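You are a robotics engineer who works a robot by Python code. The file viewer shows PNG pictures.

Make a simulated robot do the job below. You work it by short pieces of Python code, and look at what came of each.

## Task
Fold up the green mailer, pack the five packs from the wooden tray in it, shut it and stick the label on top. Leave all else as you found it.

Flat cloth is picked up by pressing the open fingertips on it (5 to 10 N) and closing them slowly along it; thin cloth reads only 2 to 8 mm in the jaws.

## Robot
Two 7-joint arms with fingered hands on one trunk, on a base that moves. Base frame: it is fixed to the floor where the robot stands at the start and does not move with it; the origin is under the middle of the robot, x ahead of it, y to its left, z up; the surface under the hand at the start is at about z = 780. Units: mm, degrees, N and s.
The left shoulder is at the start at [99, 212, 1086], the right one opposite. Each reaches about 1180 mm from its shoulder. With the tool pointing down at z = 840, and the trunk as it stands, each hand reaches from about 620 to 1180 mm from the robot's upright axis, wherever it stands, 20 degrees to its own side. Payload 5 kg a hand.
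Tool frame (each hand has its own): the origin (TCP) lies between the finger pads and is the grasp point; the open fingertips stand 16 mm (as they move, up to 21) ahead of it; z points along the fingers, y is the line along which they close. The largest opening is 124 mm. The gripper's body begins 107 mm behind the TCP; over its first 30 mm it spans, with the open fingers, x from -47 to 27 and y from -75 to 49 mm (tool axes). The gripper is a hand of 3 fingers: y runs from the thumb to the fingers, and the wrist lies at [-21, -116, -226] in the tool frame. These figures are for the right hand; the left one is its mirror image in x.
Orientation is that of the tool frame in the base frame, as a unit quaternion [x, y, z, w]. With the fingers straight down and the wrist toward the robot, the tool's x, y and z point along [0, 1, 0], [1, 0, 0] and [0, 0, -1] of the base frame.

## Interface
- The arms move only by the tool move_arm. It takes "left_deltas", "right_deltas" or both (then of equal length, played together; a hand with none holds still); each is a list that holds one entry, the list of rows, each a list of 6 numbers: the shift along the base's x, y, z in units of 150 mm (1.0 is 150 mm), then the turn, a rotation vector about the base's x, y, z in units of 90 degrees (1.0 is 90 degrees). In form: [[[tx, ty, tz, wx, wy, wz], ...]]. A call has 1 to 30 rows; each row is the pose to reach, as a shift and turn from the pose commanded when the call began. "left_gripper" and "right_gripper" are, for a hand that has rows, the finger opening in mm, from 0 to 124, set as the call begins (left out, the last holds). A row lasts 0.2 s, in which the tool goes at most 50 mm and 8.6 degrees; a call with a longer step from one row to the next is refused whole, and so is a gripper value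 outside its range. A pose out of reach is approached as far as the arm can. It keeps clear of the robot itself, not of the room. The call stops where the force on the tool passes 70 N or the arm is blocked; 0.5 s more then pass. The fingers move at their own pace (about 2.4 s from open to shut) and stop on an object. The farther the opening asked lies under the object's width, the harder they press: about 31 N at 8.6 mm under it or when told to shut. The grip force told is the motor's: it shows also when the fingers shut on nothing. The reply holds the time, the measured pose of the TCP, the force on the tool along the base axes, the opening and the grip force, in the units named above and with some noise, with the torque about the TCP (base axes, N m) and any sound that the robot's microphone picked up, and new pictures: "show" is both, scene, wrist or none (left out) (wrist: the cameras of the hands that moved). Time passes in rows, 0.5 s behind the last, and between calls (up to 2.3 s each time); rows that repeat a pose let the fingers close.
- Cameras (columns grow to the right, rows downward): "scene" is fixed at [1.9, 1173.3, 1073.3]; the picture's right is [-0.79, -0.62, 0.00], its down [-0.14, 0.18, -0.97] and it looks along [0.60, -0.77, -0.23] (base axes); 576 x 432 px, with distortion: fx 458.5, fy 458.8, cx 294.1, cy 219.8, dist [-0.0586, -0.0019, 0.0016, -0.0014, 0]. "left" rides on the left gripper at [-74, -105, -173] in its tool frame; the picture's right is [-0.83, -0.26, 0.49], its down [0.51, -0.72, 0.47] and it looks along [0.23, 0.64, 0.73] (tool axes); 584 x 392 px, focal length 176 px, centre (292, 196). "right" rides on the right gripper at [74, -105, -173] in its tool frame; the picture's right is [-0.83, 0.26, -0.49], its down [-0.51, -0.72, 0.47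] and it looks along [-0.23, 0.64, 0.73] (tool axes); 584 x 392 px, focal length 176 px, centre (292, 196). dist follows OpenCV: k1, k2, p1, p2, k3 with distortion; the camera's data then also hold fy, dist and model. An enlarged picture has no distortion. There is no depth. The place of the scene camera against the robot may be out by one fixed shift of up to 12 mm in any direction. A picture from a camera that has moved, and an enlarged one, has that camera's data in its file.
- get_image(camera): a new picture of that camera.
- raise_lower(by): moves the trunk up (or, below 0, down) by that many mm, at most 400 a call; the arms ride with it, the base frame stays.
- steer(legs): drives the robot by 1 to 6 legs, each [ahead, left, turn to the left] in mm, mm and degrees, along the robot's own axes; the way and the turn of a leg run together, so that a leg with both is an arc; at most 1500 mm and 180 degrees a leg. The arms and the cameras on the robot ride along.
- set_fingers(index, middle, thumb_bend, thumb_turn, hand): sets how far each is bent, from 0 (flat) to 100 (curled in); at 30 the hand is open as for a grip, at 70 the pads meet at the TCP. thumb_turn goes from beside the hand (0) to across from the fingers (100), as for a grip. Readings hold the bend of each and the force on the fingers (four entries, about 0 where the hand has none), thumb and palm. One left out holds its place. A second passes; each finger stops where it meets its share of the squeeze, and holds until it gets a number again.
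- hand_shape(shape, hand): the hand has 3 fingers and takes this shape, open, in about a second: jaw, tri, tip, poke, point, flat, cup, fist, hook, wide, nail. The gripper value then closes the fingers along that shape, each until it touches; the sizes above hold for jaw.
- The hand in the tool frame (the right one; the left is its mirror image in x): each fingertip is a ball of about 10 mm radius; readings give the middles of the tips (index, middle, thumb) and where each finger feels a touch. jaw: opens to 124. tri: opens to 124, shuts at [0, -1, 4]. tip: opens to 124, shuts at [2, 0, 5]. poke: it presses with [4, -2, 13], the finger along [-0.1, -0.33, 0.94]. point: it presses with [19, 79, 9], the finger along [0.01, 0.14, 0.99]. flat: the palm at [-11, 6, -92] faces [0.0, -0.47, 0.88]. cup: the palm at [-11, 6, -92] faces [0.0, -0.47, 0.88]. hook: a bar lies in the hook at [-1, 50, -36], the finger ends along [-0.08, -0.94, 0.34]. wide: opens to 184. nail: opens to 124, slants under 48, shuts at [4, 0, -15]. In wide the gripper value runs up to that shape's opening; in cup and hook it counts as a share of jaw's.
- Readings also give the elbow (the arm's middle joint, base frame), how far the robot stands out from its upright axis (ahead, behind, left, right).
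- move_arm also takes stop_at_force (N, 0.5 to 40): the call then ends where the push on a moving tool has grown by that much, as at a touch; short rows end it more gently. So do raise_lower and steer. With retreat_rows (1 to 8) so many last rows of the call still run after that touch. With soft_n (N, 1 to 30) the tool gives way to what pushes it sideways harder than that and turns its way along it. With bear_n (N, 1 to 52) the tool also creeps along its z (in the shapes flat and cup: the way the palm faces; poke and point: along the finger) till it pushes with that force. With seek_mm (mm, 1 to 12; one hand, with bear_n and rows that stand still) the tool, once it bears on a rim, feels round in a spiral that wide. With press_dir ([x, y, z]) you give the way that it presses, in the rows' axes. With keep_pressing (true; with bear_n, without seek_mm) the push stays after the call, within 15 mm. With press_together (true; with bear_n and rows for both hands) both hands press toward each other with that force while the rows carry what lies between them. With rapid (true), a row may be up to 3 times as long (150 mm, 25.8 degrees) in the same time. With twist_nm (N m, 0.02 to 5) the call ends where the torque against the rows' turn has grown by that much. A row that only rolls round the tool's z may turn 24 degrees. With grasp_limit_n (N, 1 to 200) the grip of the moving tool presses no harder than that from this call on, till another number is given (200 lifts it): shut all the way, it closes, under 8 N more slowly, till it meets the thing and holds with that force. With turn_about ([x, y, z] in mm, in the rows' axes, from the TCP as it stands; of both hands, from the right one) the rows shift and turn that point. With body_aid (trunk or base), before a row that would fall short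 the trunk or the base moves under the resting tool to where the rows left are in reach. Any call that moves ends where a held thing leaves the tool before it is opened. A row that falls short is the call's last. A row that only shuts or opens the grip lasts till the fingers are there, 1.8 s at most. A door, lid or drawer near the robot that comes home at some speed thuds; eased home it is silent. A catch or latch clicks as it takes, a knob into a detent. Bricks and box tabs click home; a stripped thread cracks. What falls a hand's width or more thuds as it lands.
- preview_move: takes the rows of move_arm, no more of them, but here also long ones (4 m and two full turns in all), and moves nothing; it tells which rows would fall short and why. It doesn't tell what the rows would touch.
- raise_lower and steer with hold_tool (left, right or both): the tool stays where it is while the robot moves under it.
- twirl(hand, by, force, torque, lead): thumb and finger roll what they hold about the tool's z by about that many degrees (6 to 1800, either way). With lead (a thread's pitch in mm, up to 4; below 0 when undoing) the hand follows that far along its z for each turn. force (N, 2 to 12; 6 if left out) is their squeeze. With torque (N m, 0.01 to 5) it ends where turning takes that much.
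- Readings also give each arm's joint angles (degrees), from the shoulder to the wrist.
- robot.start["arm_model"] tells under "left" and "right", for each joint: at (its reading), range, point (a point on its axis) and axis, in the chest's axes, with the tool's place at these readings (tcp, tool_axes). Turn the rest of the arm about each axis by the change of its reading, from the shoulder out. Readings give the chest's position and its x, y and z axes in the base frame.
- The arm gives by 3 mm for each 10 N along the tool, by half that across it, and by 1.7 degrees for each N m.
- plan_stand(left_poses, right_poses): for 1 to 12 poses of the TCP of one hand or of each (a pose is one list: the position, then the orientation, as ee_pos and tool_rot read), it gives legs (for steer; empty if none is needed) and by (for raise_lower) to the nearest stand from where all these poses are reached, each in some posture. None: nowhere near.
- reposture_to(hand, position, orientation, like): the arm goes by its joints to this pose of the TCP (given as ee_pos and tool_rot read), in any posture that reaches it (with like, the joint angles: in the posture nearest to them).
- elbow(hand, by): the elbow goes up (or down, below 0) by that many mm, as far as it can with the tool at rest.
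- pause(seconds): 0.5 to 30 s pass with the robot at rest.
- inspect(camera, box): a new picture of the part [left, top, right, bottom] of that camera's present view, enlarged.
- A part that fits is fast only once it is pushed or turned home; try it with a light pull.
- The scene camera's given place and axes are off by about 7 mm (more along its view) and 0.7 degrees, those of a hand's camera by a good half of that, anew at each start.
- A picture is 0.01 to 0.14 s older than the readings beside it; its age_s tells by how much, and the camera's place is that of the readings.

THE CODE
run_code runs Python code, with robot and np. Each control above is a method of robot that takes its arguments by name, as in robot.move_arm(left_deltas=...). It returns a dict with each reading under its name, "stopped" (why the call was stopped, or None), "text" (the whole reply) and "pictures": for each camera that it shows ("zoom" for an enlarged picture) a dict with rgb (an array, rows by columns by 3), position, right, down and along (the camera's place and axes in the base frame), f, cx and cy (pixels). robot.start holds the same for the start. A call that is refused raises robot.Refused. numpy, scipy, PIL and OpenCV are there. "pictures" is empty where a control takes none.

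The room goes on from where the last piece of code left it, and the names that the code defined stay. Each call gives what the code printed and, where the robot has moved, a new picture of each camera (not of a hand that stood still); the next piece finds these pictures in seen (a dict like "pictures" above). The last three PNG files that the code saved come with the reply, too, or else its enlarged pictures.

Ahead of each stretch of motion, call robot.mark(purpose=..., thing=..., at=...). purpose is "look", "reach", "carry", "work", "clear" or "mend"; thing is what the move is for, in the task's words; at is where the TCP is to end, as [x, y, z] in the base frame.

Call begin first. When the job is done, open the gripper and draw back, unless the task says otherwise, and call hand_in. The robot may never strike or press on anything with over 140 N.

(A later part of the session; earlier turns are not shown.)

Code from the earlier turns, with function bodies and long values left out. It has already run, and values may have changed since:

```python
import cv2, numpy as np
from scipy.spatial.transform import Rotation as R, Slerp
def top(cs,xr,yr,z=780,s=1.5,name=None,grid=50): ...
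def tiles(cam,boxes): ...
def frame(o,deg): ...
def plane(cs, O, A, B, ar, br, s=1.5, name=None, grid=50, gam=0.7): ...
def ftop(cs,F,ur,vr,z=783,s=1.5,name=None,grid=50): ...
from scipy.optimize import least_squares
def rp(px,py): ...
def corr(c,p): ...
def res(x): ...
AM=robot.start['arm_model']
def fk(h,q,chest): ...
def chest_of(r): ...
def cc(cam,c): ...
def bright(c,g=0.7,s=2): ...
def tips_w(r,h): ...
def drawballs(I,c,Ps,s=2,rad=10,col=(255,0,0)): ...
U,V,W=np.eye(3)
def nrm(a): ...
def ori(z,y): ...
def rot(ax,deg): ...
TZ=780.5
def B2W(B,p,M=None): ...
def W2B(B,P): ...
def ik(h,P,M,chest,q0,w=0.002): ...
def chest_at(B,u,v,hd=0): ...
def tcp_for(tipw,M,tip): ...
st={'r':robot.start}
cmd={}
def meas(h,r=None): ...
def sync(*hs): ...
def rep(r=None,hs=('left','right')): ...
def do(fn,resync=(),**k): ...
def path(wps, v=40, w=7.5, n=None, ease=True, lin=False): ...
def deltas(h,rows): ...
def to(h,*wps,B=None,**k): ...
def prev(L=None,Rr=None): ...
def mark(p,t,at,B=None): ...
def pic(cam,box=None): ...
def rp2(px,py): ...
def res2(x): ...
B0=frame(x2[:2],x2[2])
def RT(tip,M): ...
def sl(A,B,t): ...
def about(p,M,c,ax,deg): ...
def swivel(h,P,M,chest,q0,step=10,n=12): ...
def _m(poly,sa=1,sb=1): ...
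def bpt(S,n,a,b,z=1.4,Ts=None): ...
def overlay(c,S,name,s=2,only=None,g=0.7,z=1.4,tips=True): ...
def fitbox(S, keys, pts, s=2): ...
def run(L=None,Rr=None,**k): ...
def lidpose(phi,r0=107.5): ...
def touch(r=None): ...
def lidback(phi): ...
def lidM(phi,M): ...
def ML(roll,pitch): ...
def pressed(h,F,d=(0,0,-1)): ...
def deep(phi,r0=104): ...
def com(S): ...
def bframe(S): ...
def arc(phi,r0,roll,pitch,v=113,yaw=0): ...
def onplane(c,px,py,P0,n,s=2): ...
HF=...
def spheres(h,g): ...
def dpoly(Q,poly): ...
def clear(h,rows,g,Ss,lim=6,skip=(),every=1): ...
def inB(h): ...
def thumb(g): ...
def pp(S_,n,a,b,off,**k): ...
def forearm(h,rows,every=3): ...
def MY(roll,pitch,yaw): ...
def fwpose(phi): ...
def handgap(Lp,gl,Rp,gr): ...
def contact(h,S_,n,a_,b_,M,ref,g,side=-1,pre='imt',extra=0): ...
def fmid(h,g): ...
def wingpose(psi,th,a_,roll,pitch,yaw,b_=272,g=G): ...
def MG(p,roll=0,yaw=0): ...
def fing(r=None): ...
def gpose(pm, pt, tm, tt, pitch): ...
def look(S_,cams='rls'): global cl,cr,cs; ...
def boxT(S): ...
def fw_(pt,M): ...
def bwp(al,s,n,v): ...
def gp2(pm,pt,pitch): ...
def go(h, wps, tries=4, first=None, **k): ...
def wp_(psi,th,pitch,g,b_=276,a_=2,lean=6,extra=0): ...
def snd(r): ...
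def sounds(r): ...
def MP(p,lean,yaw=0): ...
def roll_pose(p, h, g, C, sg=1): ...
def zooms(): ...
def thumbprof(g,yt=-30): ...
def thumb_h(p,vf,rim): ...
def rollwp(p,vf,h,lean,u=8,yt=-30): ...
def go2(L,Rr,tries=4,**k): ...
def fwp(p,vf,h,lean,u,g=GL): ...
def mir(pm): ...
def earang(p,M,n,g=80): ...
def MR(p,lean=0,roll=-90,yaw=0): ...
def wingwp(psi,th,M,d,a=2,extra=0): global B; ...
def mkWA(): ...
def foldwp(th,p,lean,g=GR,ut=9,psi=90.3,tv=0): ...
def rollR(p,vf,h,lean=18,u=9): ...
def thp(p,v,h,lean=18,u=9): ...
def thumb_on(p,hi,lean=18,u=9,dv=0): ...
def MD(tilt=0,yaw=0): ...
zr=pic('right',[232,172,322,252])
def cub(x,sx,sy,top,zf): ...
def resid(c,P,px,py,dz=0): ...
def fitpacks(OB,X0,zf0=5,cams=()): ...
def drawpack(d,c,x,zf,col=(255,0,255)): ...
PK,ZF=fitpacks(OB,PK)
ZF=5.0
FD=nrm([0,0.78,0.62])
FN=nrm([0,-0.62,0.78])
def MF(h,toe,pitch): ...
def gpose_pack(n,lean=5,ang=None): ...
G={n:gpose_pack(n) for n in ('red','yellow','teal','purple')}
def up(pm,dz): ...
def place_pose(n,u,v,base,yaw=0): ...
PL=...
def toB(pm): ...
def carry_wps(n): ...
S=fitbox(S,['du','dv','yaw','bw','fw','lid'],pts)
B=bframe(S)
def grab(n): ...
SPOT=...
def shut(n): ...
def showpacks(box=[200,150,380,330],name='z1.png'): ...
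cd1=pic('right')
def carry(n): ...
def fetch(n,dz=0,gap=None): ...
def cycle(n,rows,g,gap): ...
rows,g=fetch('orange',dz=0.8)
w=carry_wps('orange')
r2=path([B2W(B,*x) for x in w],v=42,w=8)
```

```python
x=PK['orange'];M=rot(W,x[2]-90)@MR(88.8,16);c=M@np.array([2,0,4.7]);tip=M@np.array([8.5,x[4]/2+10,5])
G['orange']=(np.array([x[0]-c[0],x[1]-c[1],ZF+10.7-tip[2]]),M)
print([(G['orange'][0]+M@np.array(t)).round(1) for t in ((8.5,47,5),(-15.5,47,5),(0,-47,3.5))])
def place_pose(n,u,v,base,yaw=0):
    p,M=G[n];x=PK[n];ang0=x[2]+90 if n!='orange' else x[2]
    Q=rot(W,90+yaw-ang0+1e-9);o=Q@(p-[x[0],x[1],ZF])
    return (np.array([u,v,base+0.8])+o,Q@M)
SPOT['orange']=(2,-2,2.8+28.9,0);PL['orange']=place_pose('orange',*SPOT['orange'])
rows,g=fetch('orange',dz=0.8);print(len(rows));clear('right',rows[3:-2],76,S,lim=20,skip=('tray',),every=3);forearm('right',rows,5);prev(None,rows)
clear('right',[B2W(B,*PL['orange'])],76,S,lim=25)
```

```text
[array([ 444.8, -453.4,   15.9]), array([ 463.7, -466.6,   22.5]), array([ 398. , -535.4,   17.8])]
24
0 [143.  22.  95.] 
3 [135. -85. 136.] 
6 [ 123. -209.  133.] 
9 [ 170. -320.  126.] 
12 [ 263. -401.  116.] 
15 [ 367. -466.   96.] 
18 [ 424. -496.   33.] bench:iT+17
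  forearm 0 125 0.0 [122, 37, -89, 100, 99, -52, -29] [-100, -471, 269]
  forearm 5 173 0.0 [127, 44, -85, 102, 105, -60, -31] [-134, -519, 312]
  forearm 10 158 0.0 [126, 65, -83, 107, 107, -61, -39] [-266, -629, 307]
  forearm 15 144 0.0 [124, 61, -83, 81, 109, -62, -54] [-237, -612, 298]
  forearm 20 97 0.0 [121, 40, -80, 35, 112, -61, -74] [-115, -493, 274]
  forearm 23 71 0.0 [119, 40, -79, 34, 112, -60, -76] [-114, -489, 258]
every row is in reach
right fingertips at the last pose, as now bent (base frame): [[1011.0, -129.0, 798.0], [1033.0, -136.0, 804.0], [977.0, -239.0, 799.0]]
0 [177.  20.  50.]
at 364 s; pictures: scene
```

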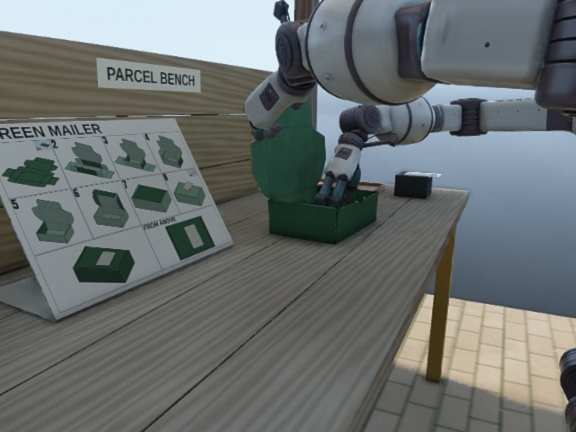

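```python
M=rot(W,x[2]-90)@MR(88.8,11);c=M@np.array([1,0,4.7]);tip=M@np.array([8.5,x[4]/2+10,5])
G['orange']=(np.array([x[0]-c[0],x[1]-c[1],ZF+10.2-tip[2]]),M);PL['orange']=place_pose('orange',*SPOT['orange'])
rows,g=fetch('orange',dz=0.8)
mark('reach','orange pack',g[0])
r=run(None,rows[:5],rg=112,quiet=True)
r=run(None,rows[5:],rg=74,quiet=True);rep(r,('right',));print(sounds(r))
showpacks(name='z2.png')
if not(r['stopped'] or max(r['right_finger forces'])>4 or r['right_force'][2]>5):
    r=run(None,[cmd['right']],rg=40,grasp_limit_n=12,quiet=True);rep(r,('right',));fing()
    if not r['stopped'] and abs(r['right_finger_gap']-54)<7: r=carry('orange')
z=pic('right',[200,150,380,330]);bright(z,0.55,2).save('z1.png')
```

```text
t 370.6 stopped None []
  right tcp [ 288.49 -499.04   21.5 ] err [ 0.33 -1.52  1.34] 0.2 F [0.51 0.63 0.8 ] gap 74.2 grip 0.0 ff [0.0, 0.0, 0.0, 0.0, 0.4, 0.1]
    tips [[305.8, -454.6, 15.5], [326.8, -467.0, 20.6], [265.1, -540.4, 16.6]] q [119.8, 32.7, -75.3, 19.3, 112.2, -67.6, -80.5] elb [-222. -484.  262.]
["right joints allow a turn about the tool's z of: [160.0, 0.0]"]
t 371.5 stopped None []
  right tcp [ 287.71 -498.21   22.4 ] err [-0.45 -0.69  2.24] 0.3 F [-0.27 -1.68  1.7 ] gap 51.0 grip 10.6 ff [0.8, 1.5, 0.1, 0.0, 3.6, 0.1]
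    tips [[298.8, -463.8, 16.6], [319.0, -477.4, 20.7], [269.0, -531.9, 17.9]] q [119.8, 32.7, -75.4, 19.3, 112.1, -67.6, -80.4] elb [-222. -484.  262.]
['left_bend: [58.0, 58.0, 58.0, 100.0]', 'left_fingertips: [[-7.7, 28.5, 5.4], [14.5, 27.3, 4.9], [0.1, -28.8, 3.1]]', 'right_bend: [53.0, 54.0, 54.0, 100.0]', 'right_fingertips: [[8.8, 35.2, 4.8], [-15.9, 33.7, 5.4], [0.0, -38.6, 4.0]]', 'right_touch: [[11.4, 30.6, 9.9], [-15.2, 26.4, 5.0], [0.8, -31.6, 7.3]]']
t 376.1 stopped None []
  right tcp [ 0.93 -2.85 52.1 ] err [-1.11  0.06  4.2 ] 0.5 F [-0.77  0.22  3.  ] gap 47.4 grip 12.2 ff [12.6, 4.3, 0.0, 0.0, 12.8, 0.0]
    tips [[-7.0, 29.0, 46.5], [17.2, 30.4, 50.3], [1.5, -41.4, 47.4]] q [123.3, 36.8, -88.7, 98.4, 95.2, -51.0, -30.2] elb [-234. -512.  280.]
["right joints allow a turn about the tool's z of: [180.0, -150.0]"]
at 376 s; pictures: scene, right, z2.png, z1.png
```

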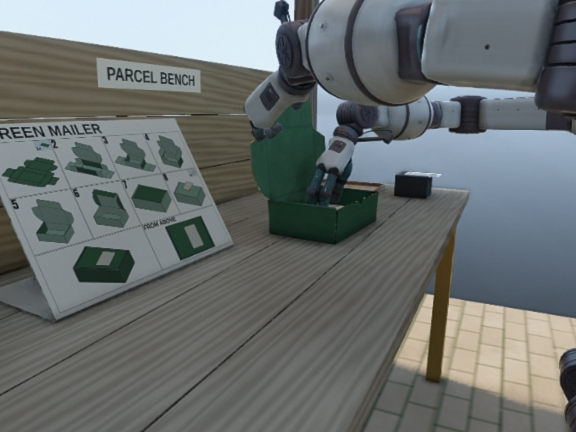

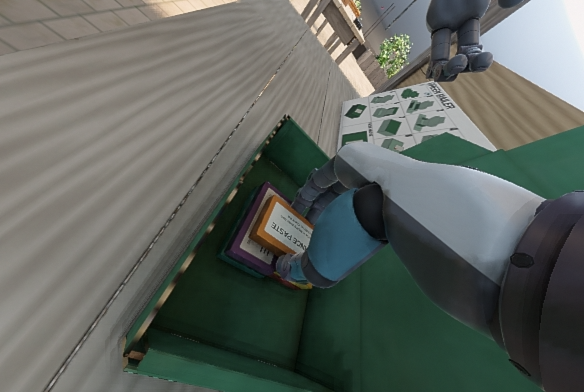

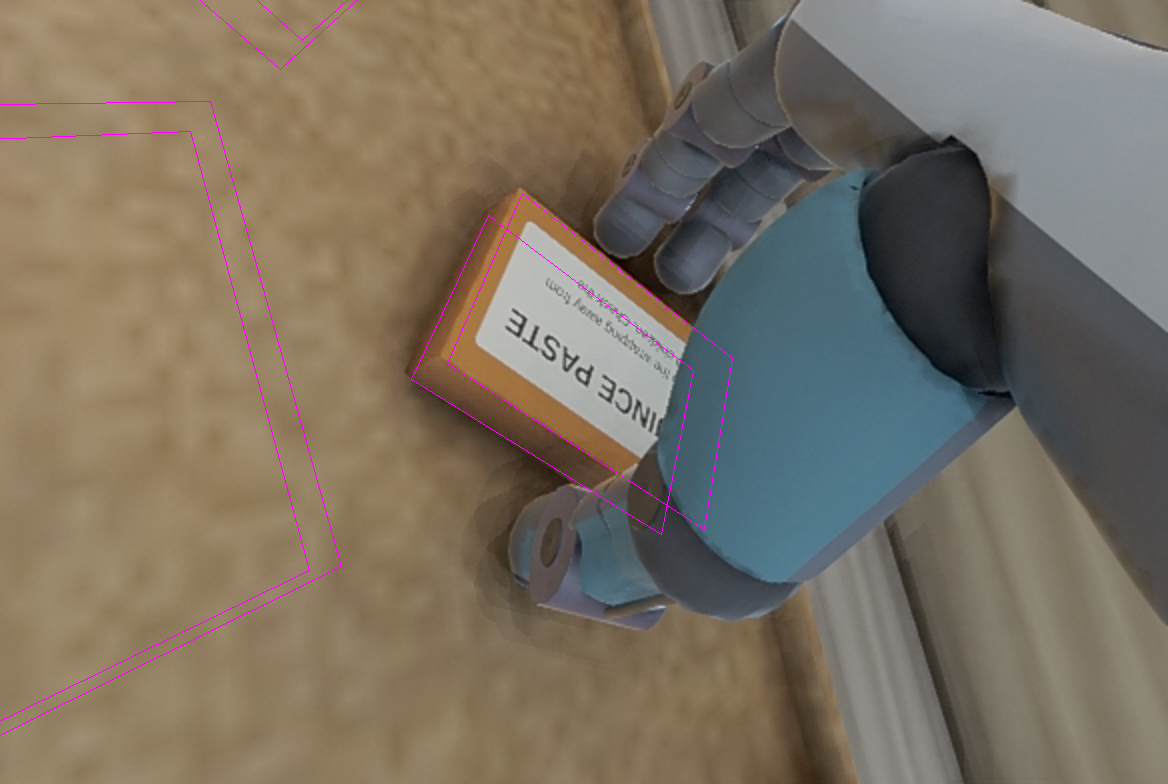

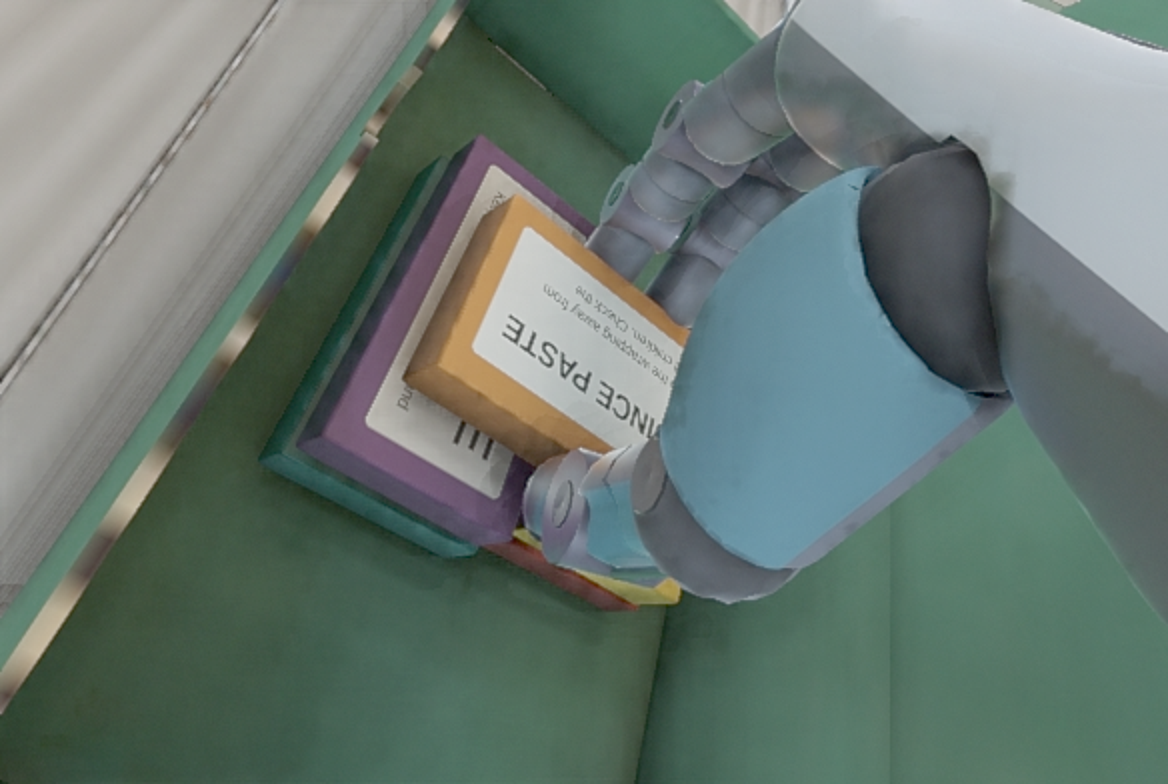

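```python
def tuckpose(S_,lead,a=374,b=-95,out=0):
    T=boxT(S_)['tuck'];c=W2B(B,bpt(S_,'tuck',a,b));ang=S_['bw']-90+S_.get('lid',0)+S_.get('tuck',0)+lead
    M=rot(V,-ang+1e-9)@MG(0)
    return (c-M@np.array([0,0,4.5])+[0,-out,0],M)
T0=tuckpose(S,0);print(T0[0])
p,M=inB('right')
Tp=tuckpose(S,0,out=48)
wp=[(p+[0,0,3],M),(np.array([-4,-10,120.]),sl(M,Tp[1],.05)),(np.array([8,-105,215.]),sl(M,Tp[1],.45)),(np.array([62,-165,278.]),sl(M,Tp[1],.85)),Tp]
rows=[B2W(B,*wp[0])]*2+path([B2W(B,*x) for x in wp],v=36,w=8);print(len(rows));clear('right',rows[2:],66,S,lim=22);forearm('right',rows,4)
fold=[(0,0,0),(10,9,12),(25,14,24),(50,13,24),(75,12,25),(103,12,26)]
TW=[]
for t,l,ld in fold:
    S_=dict(S,tuck=t,lid=S['lid']+l);a=tuckpose(S_,ld);TW.append((a,S_));clear('right',[B2W(B,*a)],3,S_,lim=12,skip=('tuck',))
r2=path([B2W(B,*a) for a,_ in TW],v=20,w=8);print(len(r2));forearm('right',rows+r2,6);prev(None,rows+r2)
```

```text
[108.36 -99.5  290.64]
21
0 [175.  19.  68.] 
1 [171.  16. 102.] 
2 [169.  10. 130.] 
3 [169.  -1. 148.] 
4 [168. -16. 164.] 
5 [169. -32. 178.] 
6 [170. -50. 190.] 
7 [171. -66. 201.] 
8 [174. -80. 212.] lid:mP+21i tuck:mP+19i
9 [177. -91. 223.] lid:mP+17i tuck:mP+11i
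10 [ 182. -103.  234.] lid:mPD5+15i tuck:mP+7i dR:mPD5+19i
11 [ 187. -114.  245.] lid:mD+12i tuck:mD+12i dR:mD+15i
12 [ 194. -125.  254.] lid:mD+15i tuck:mD+15i dR:mD+17i
13 [ 203. -135.  263.] dR:mT+22i
14 [ 213. -142.  271.] 
15 [ 224. -147.  278.] 
16 [ 240. -145.  284.] 
17 [ 260. -138.  289.] 
18 [ 271. -133.  291.] 
  forearm 0 136 0.0 [123, 37, -89, 98, 96, -51, -31] [-98, -469, 277]
  forearm 4 164 0.0 [126, 39, -84, 98, 104, -54, -26] [-110, -487, 299]
  forearm 8 142 0.0 [121, 48, -77, 97, 120, -50, -17] [-160, -546, 277]
  forearm 12 117 0.0 [116, 56, -72, 97, 134, -42, -4] [-209, -588, 255]
  forearm 16 97 0.0 [112, 61, -71, 98, 142, -29, 13] [-243, -611, 244]
  forearm 20 95 0.0 [118, 59, -81, 99, 144, -11, 36] [-226, -602, 263]
0 [275. -85. 291.] 
0 [234. -82. 290.] 
0 [205. -80. 282.] 
0 [194. -79. 268.] 
0 [190. -78. 250.] 
0 [192. -79. 227.] dR:tM-2i
19
  forearm 0 136 0.0 [123, 37, -89, 98, 96, -51, -31] [-98, -469, 277]
  forearm 6 157 0.0 [124, 44, -80, 97, 112, -52, -21] [-132, -516, 289]
  forearm 12 118 0.0 [116, 56, -73, 97, 134, -42, -5] [-209, -588, 257]
  forearm 18 93 0.0 [114, 61, -75, 99, 145, -19, 24] [-243, -612, 250]
  forearm 24 4 0.0 [90, 49, -49, 102, 146, -9, -2] [-223, -557, 120]
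  forearm 30 -36 0.0 [72, 28, -19, 94, 149, -42, -58] [-223, -423, -28]
  forearm 36 -27 0.0 [79, 19, -14, 77, 148, -80, -98] [-168, -359, -11]
  forearm 39 -6 0.0 [83, 18, -14, 71, 144, -94, -114] [-143, -349, 12]
every row is in reach
right fingertips at the last pose, as now bent (base frame): [[644.0, 167.0, 1026.0], [661.0, 170.0, 1044.0], [700.0, 175.0, 983.0]]
at 376 s; pictures: scene
```

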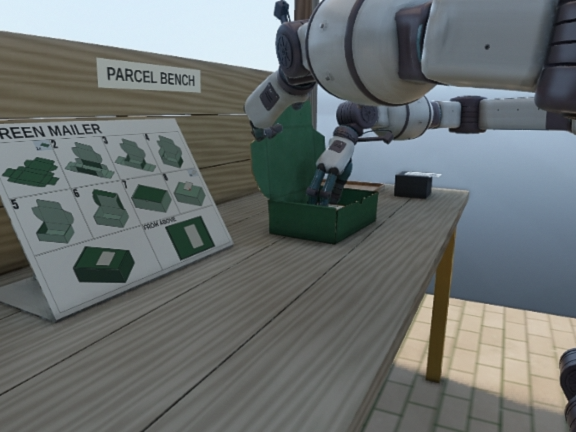

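```python
def ik_el(h,P,M,ch,q0,eh):
    rg=np.array(AM[h]['range'],float)
    def f(q):
        p,Rt,pts=fk(h,q,ch)
        return np.r_[p-P,200*R.from_matrix(Rt@M.T).as_rotvec(),0.05*(pts[3][2]-TZ-eh),0.001*(q-q0)]
    s=least_squares(f,np.clip(q0,rg[:,0]+1,rg[:,1]-1),bounds=(rg[:,0],rg[:,1]),max_nfev=100)
    pts=fk(h,s.x,ch)[2]
    return s.x,np.linalg.norm(s.fun[:6]),W2B(B0,pts[3]),W2B(B0,pts[5])
ch=chest_of(st['r'])
for eh in (270,180,100):
    q=np.array([118,59,-81,99,144,-11,36.])
    print('elbow',eh)
    for a,_ in TW:
        q,e,E,Wr=ik_el('right',*B2W(B,*a),ch,q,eh);print('  ',q.round(),round(e,1),E.round(),Wr.round())
```

```text
elbow 270
   [120.  55. -84. 100. 130.  -6.  50.] 0.0 [-201. -583.  270.] [ 141. -301.  280.]
   [121.  56. -92. 102.  72.  22.  83.] 0.0 [-209. -590.  270.] [ 122. -299.  220.]
   [122.  53. -99.  97.  63.  47.  65.] 0.0 [-191. -575.  270.] [ 144. -301.  172.]
   [ 123.   49. -103.   89.   53.   64.   53.] 0.0 [-166. -552.  270.] [ 181. -304.  150.]
   [ 123.   45. -104.   80.   43.   78.   39.] 0.0 [-140. -524.  270.] [ 226. -307.  145.]
   [ 123.   40. -102.   71.   28.   91.   22.] 0.0 [-116. -495.  270.] [ 272. -311.  162.]
elbow 180
   [102.  51. -58. 100.  97. -18.  74.] 0.0 [-201. -565.  180.] [ 141. -301.  280.]
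   [101.  54. -65. 102.  38.  12. 109.] 0.0 [-219. -580.  180.] [ 122. -299.  220.]
   [102.  53. -72.  97.  44.  37.  76.] 0.0 [-208. -571.  180.] [ 144. -301.  172.]
   [104.  49. -76.  89.  36.  55.  63.] 0.0 [-186. -551.  180.] [ 181. -304.  150.]
   [106.  45. -76.  80.  25.  71.  51.] 0.0 [-159. -524.  180.] [ 226. -307.  145.]
   [107.  40. -73.  71.  10.  86.  35.] 0.0 [-132. -492.  180.] [ 272. -311.  162.]
elbow 100
   [ 89.  43. -38. 100.  86. -31.  75.] 0.0 [-198. -524.  100.] [ 141. -301.  280.]
   [ 86.  48. -44. 102. 146. -11.  -7.] 0.0 [-225. -548.  100.] [ 122. -299.  220.]
   [ 77.  38. -30.  97. 164. -30. -58.] 0.4 [-228. -489.   21.] [ 144. -301.  173.]
   [ 77.  32. -27.  89. 164. -49. -80.] 0.4 [-210. -450.    3.] [ 181. -304.  151.]
   [  81.   29.  -28.   80.  164.  -69. -101.] 0.3 [-180. -431.   19.] [ 226. -308.  146.]
   [  90.   30.  -38.   71.  164.  -87. -127.] 0.1 [-143. -434.   71.] [ 272. -311.  162.]
at 376 s; pictures: none, as the robot has not moved
```

```python
p,M=inB('right');Mt=MD(23.5)
e=np.array([-28,-42,272.])
wp=[(p+[0,0,4],M),(np.array([-6,-8,120.]),sl(M,Mt,.2)),(np.array([-22,-28,205.]),sl(M,Mt,.65)),(e,Mt)]
rows=[B2W(B,*wp[0])]*2+path([B2W(B,*x) for x in wp],v=30,w=8);print(len(rows));clear('right',rows[2:],68,S,lim=20);forearm('right',rows,4)
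print(handgap(cmd['left'],37,rows[-1],68))
mark('clear','orange pack',e)
r=run(None,rows,rg=68)
r=do(robot.hand_shape,shape='flat',hand='right');rep(r,('right',));fing()
look(S,'ls');cr=pic('right');overlay(cr,S,'r.png')
```

```text
15
0 [175.  19.  66.] 
1 [172.  17.  94.] 
2 [168.  15. 120.] 
3 [165.  12. 139.] 
4 [161.   9. 156.] 
5 [157.   5. 171.] 
6 [154.   1. 185.] 
7 [151.  -2. 200.] 
8 [149.  -6. 215.] 
9 [147.  -9. 232.] 
10 [146. -12. 248.] 
11 [144. -16. 264.] 
12 [144. -17. 272.] 
  forearm 0 136 0.0 [123, 37, -89, 98, 96, -51, -31] [-98, -469, 278]
  forearm 4 163 0.0 [126, 41, -86, 107, 80, -50, -2] [-116, -495, 302]
  forearm 8 177 0.0 [126, 42, -80, 119, 53, -64, 42] [-125, -508, 301]
  forearm 12 211 0.0 [129, 38, -77, 123, 41, -89, 73] [-103, -476, 323]
  forearm 14 233 0.0 [131, 35, -77, 123, 41, -99, 82] [-91, -455, 342]
(184, 'tT', 'iP')
t 379.7 stopped None []
  left tcp [ 10.31 188.96 278.  ] err [ 0.43  1.15 -0.04] 0.3 F [0.61 0.   0.2 ] gap 37.2 grip 0.1 ff [0.0, 0.0, 0.0, 0.1, 0.0, 0.1]
    tips [[37.4, 192.6, 265.5], [22.2, 192.9, 249.3], [-10.1, 177.1, 294.7]] q [138.1, 69.4, -94.6, 108.0, 107.4, -37.5, 101.7] elb [-524.  585.  336.]
  right tcp [-27.68 -41.33 274.3 ] err [0.32 0.67 2.3 ] 0.2 F [-0.01 -0.71  0.3 ] gap 66.0 grip 0.0 ff [0.1, 0.0, 0.0, 0.0, 0.1, 0.0]
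    tips [[13.8, -32.8, 286.5], [14.4, -58.2, 287.0], [-67.1, -41.6, 253.6]] q [135.9, 35.4, -82.1, 122.9, 42.6, -96.2, 85.7] elb [-233. -503.  371.]
t 380.6 stopped None []
  right tcp [-27.68 -41.33 274.5 ] err [0.32 0.67 2.5 ] 0.2 F [-0.33  0.46  0.8 ] gap 119.0 grip 0.1 ff [0.1, 0.0, 0.0, 0.0, 0.0, 0.0]
    tips [[68.1, -25.7, 345.8], [79.0, -56.3, 339.6], [10.7, 13.6, 354.3]] q [136.0, 35.3, -82.2, 122.9, 42.6, -96.3, 85.6] elb [-229. -503.  376.]
['left_bend: [58.0, 58.0, 58.0, 100.0]', 'left_fingertips: [[-7.7, 28.5, 5.4], [14.5, 27.3, 4.9], [0.1, -28.8, 3.1]]', 'right_bend: [3.0, 4.0, 34.0, 20.0]', 'right_fingertips: [[15.8, 116.3, -26.9], [-14.8, 123.9, -16.8], [55.0, 67.1, -57.7]]']
at 381 s; pictures: scene, right, l.png, s.png, r.png
```

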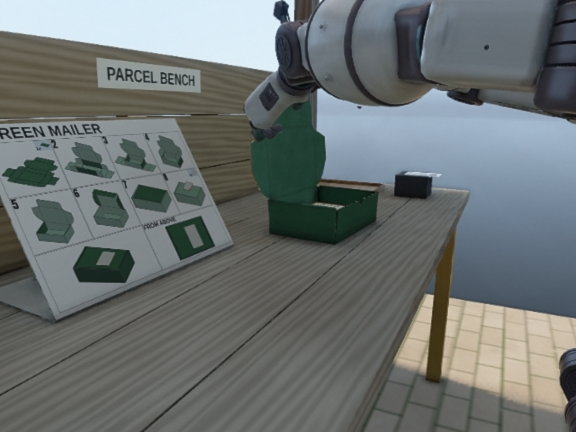

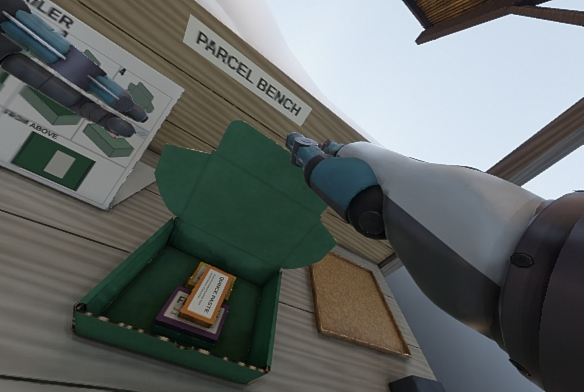

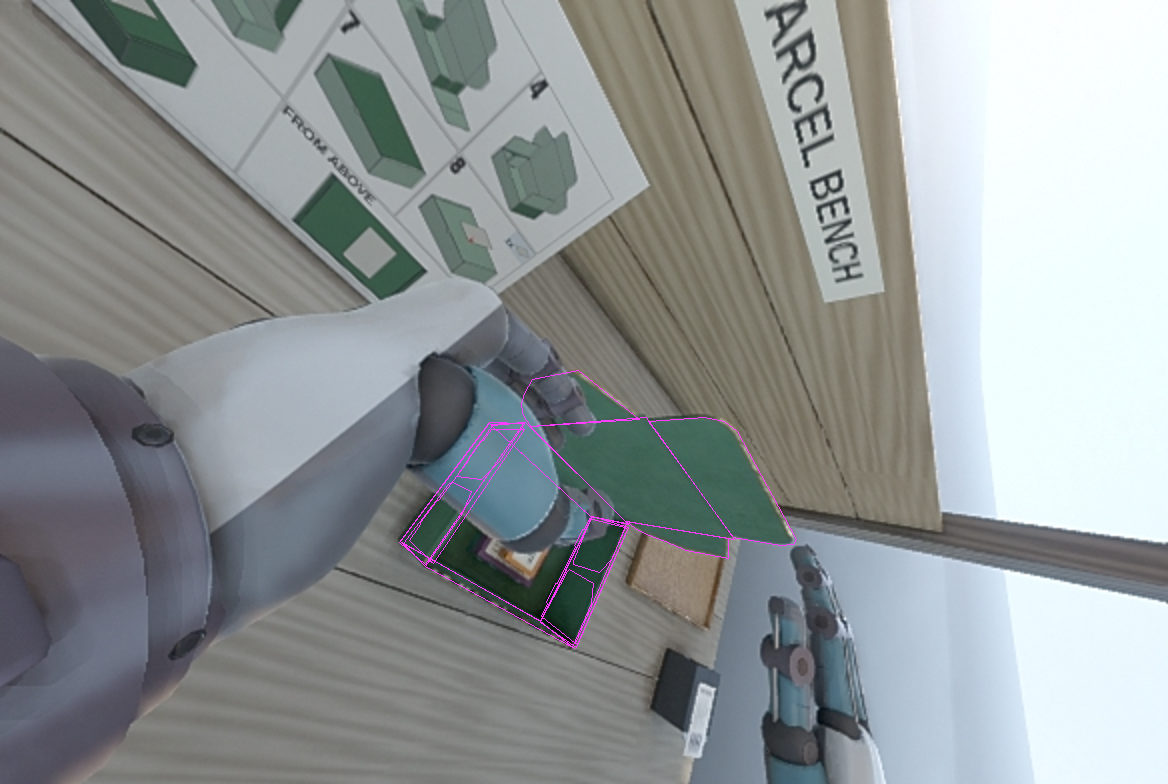

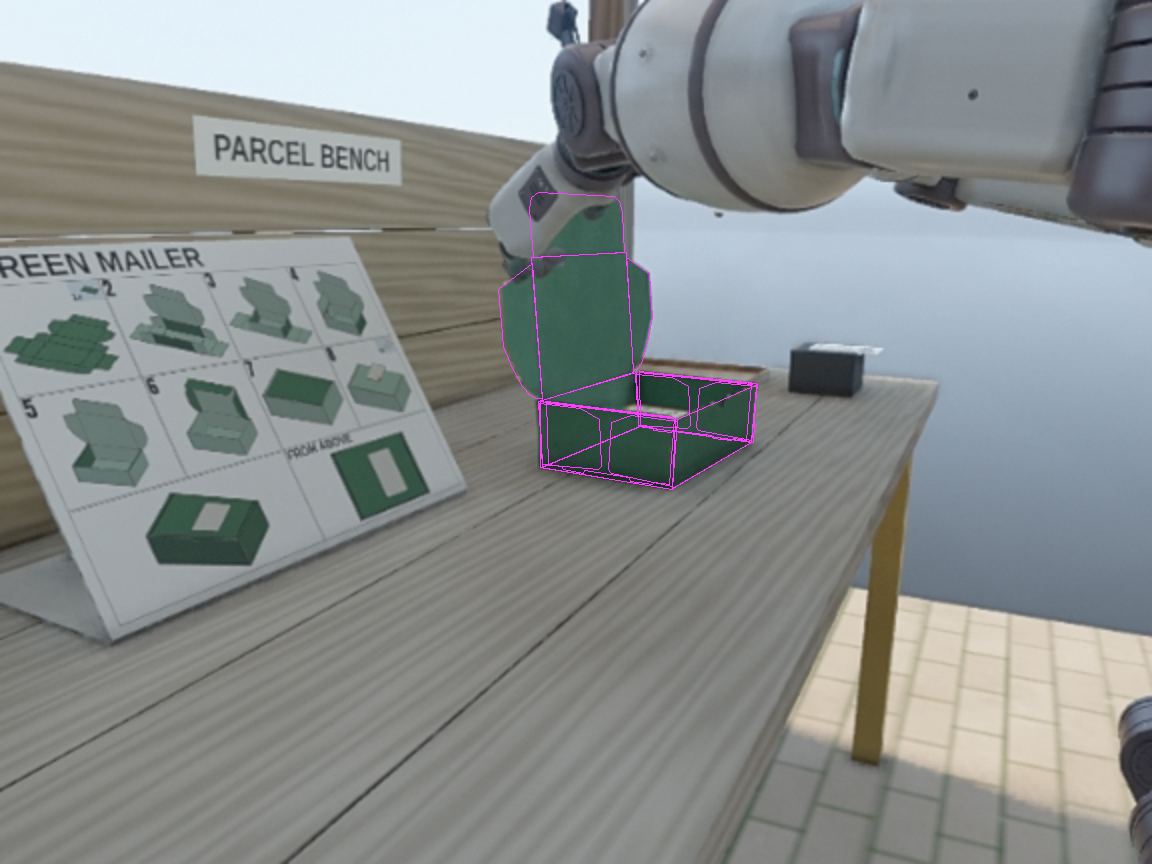

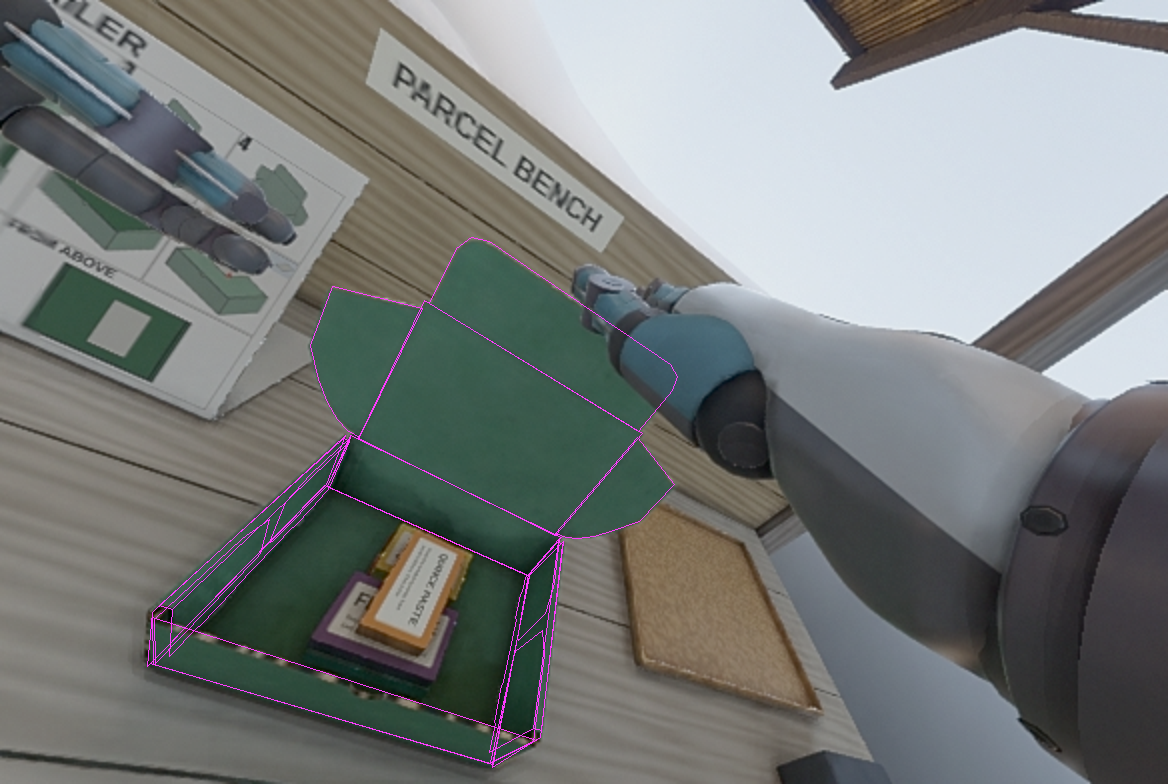

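```python
_sph=spheres
FLAT={'iM':((16,38,-92),14),'iP':((16,82,-61),13),'iD':((16,106,-44),12),'iT':((16,121,-33),10),'mM':((-20,42,-100),14),'mP':((-18,88,-60),13),'mD':((-16,115,-38),12),'mT':((-15.5,130,-24),10),'tB':((5,-40,-118),20),'tM':((38,0,-95),18),'tI':((50,42,-72),13),'tT':((55,67,-58),10)}
def spheres(h,g):
    if g>=0: return _sph(h,g)
    J={k:(np.array(a,float),r) for k,(a,r) in FLAT.items()};out=dict(J)
    for ch_ in (('iM','iP','iD','iT'),('mM','mP','mD','mT'),('tB','tM','tI','tT')):
        for p_,q_ in zip(ch_[:-1],ch_[1:]):
            for f in ((.33,.67) if p_[1] in 'MB' else (.5,)): out[p_+q_[1]+str(int(f*10))]=(J[p_][0]*(1-f)+J[q_][0]*f,min(J[p_][1],J[q_][1])-1)
    out.update({k:(np.array(a,float),r) for k,(a,r) in HF.items()})
    P=np.array([v[0] for v in out.values()])*[-1 if h=='left' else 1,1,1]
    return list(out),P,np.array([v[1] for v in out.values()])
CF=FD*58+FN*-90.5
def edgewp(l,t,ex,v=-30):
    S_=dict(S,lid=S['lid']+l,tuck=t);c=W2B(B,bpt(S_,'tuck',399.5,v));return (c-Mt@CF-[0,0,ex],Mt),S_
a0,_=edgewp(0,0,0);print(a0[0],inB('right')[0])
clear('right',[B2W(B,*a0)],-1,S,lim=20)
mark('reach','front flap of the lid',a0[0])
r=run(None,to('right',(a0[0]+[-14,0,20],Mt),up(a0,8),v=18),quiet=True)
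r=run(None,to('right',up(a0,-7),n=4),stop_at_force=1.5);fing()
z2=pic('left',[340,200,460,330]);overlay(z2,S,'z2.png',g=0.6)
```

```text
[ 31.22 -30.   243.61] [-28. -42. 272.]
0 [204. -10. 244.] tuck:iD-3i
t 383.4 stopped stopped in row 4 (right hand): the force on the tool changed by as much as was asked; the commanded pose now lies on the row's line, as far along as the tool got []
  left tcp [ 10.31 188.96 278.2 ] err [0.43 1.15 0.16] 0.2 F [ 0.16  0.38 -0.4 ] gap 37.2 grip 0.0 ff [0.1, 0.1, 0.0, 0.1, 0.0, 0.0]
    tips [[37.3, 192.6, 265.7], [22.1, 192.9, 249.5], [-10.1, 177.1, 295.0]] q [137.9, 69.4, -94.7, 108.0, 107.4, -37.3, 101.6] elb [-528.  587.  338.]
  right tcp [ 31.25 -29.96 241.2 ] err [0. 0. 0.] 0.0 F [ 0.25 -0.95  0.1 ] gap 119.2 grip 0.0 ff [0.2, 0.0, 0.1, 0.0, 0.0, 0.0]
    tips [[127.7, -13.7, 316.9], [141.1, -45.0, 316.1], [70.8, 19.6, 322.4]] q [132.7, 33.5, -84.5, 115.4, 38.0, -90.2, 83.4] elb [-225. -487.  352.]
['left_bend: [58.0, 58.0, 58.0, 100.0]', 'left_fingertips: [[-7.7, 28.5, 5.4], [14.5, 27.3, 4.9], [0.1, -28.8, 3.1]]', 'right_bend: [0.0, 0.0, 70.0, 0.0]', 'right_fingertips: [[16.2, 118.8, -30.4], [-15.1, 130.7, -24.4], [49.6, 68.9, -58.3]]']
at 383 s; pictures: scene, right, z2.png
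```

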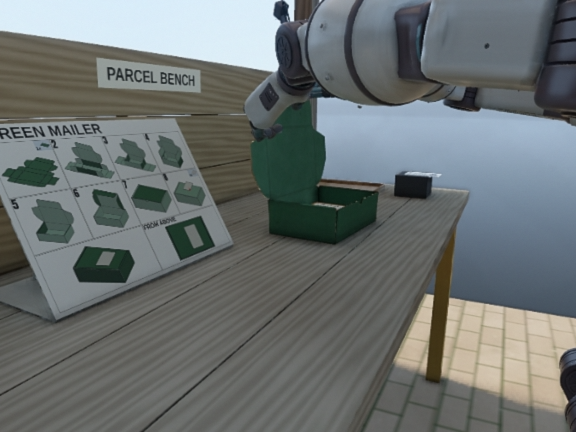

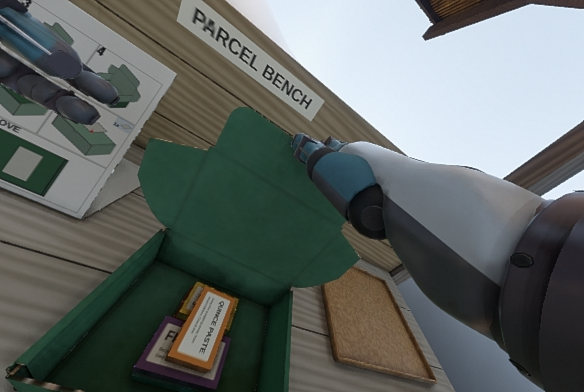

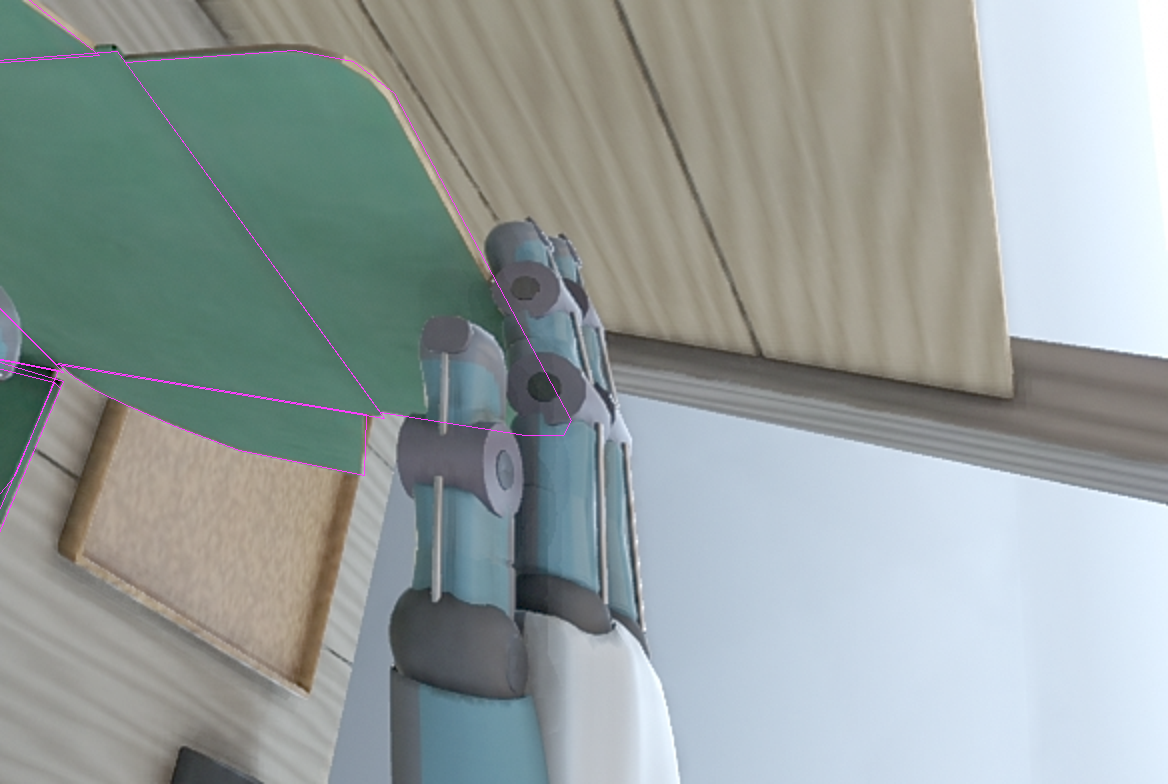

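```python
FLAT.update(iT=((16,119,-30.5),10),iD=((16,104,-42),11),tT=((50,69,-58),10))
EW=[edgewp(*x) for x in [(1,0,6),(7,3,8.5),(11,14,11),(12,30,10),(11,50,7)]]
for a,S_ in EW: print(a[0].round(1),end=' ')
mark('work','front flap of the lid',EW[-1][0][0])
r=go('right',[a for a,_ in EW],v=9,w=4);fing()
S1=EW[-1][1];look(S1,'lr')
```

```text
[ 27.1 -30.  237.9] [ -1.6 -30.  235.7] [-31.5 -30.  228.4] [-53.3 -30.  218.9] [-66.9 -30.  204.9] t 386.7 stopped None []
  left tcp [  8.08 187.69 279.4 ] err [-1.8  -0.11  1.36] 0.4 F [-0.54 -0.22 -0.9 ] gap 37.2 grip 0.1 ff [0.1, 0.1, 0.1, 0.0, 0.1, 0.1]
    tips [[35.1, 191.4, 267.0], [20.0, 191.6, 250.7], [-12.3, 175.7, 296.1]] q [137.8, 69.4, -94.8, 108.0, 107.4, -37.2, 101.5] elb [-528.  587.  338.]
  right tcp [-70.53 -30.06 217.  ] err [-3.62 -0.06 12.1 ] 3.2 F [-6.38  0.61 18.4 ] gap 0.0 grip 0.2 ff [15.7, 3.6, 0.0, 0.0, 0.0, 0.1]
    tips [[23.5, -14.1, 301.3], [36.0, -46.1, 298.5], [-35.2, 18.6, 300.6]] q [131.0, 34.2, -85.7, 130.2, 33.9, -100.5, 92.8] elb [-225. -496.  338.]
['left_bend: [58.0, 58.0, 58.0, 100.0]', 'left_fingertips: [[-7.7, 28.5, 5.4], [14.5, 27.3, 4.9], [0.1, -28.8, 3.1]]', 'right_bend: [0.0, 0.0, 70.0, 0.0]', 'right_fingertips: [[16.8, 121.8, -33.0], [-15.3, 131.8, -25.3], [49.6, 68.9, -58.3]]', 'right_touch: [[16.2, 104.6, -38.7], [-15.3, 104.5, -39.2], -]']
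at 387 s; pictures: scene, right, r.png, l.png
```

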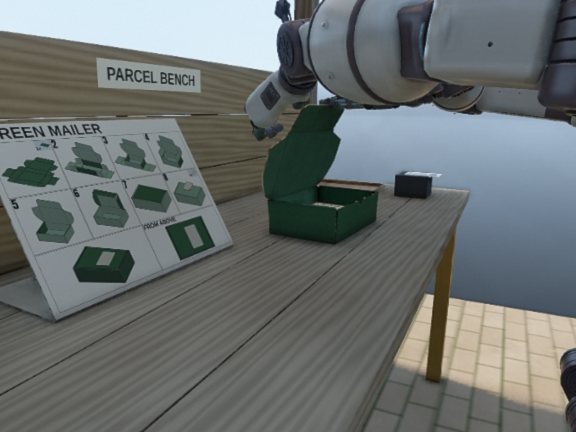

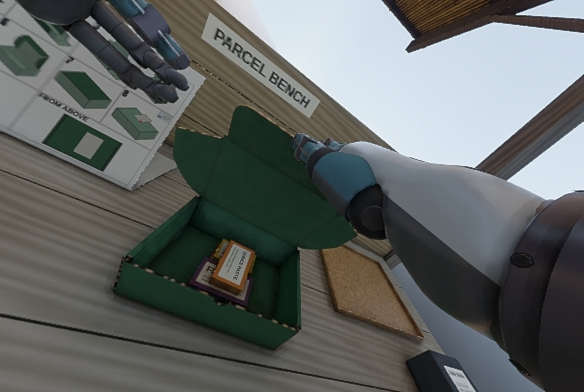

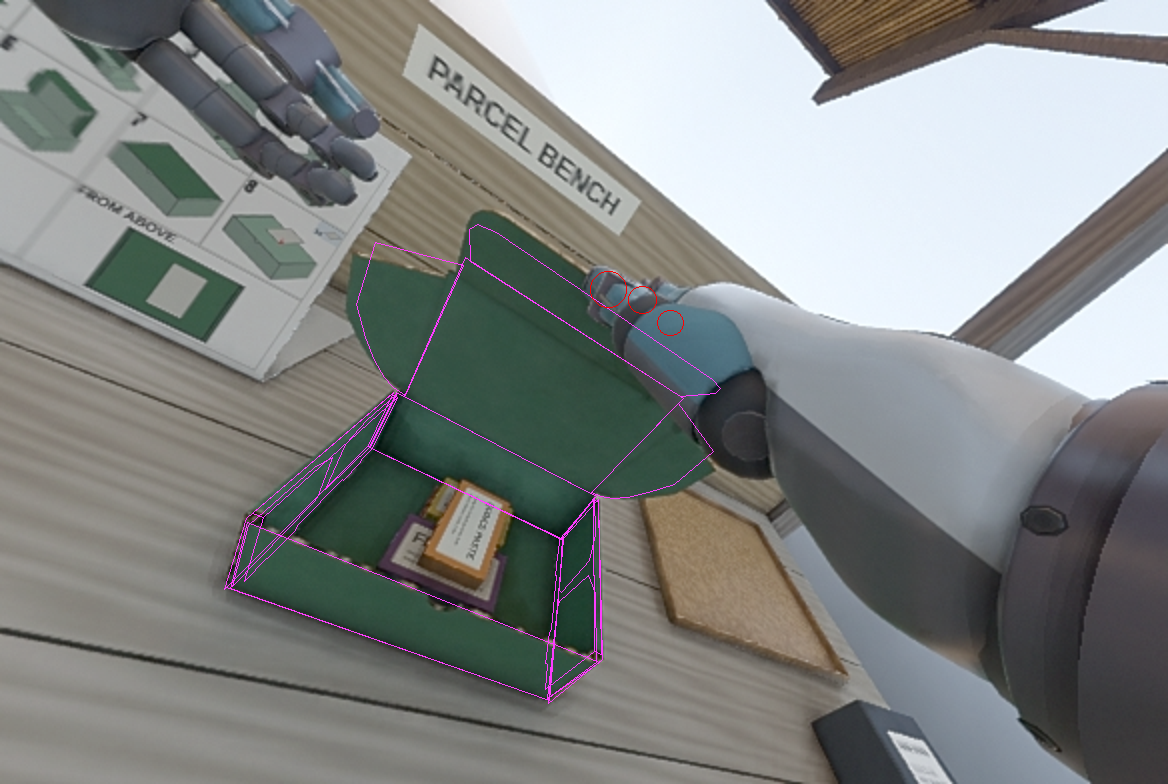

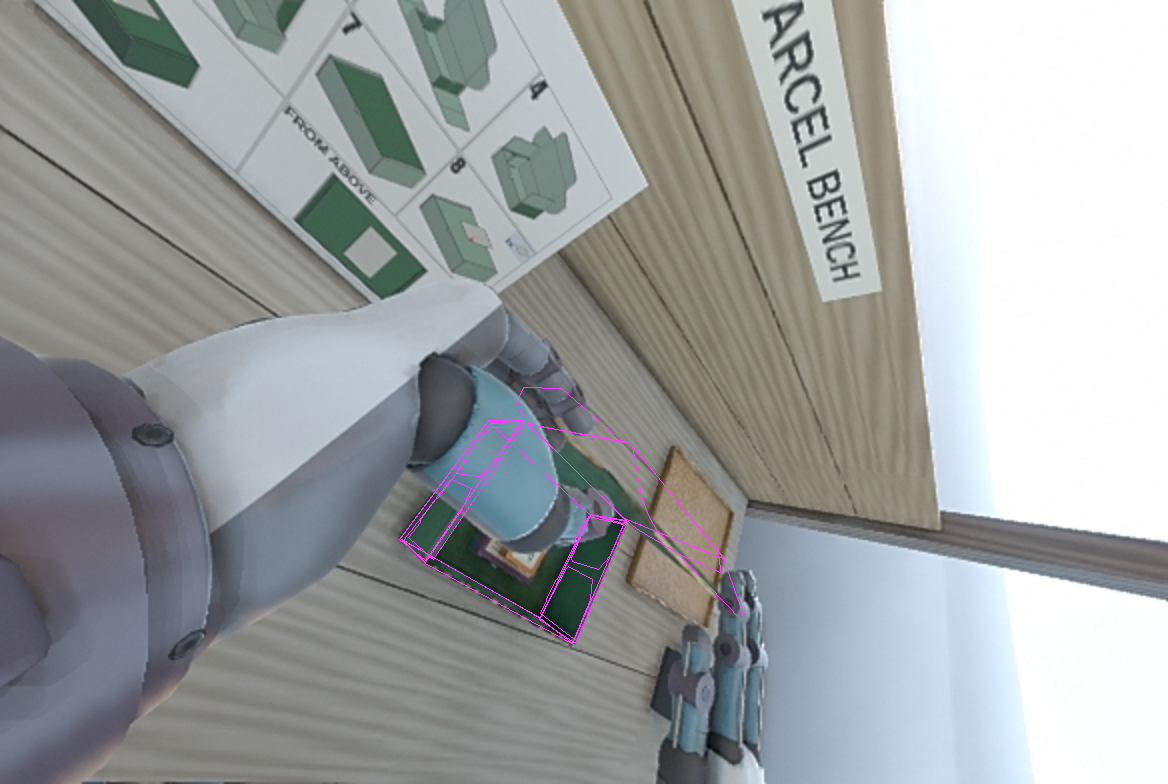

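```python
z3=pic('scene',[250,90,390,250]);bright(z3,0.5,2).save('z3.png')
z2=pic('left',[270,200,390,320]);bright(z2,0.6,2).save('z2.png')
z=pic('right',[160,90,380,290]);bright(z,0.5,2).save('z1.png')
```

```text
at 387 s; pictures: z3.png, z2.png, z1.png
```

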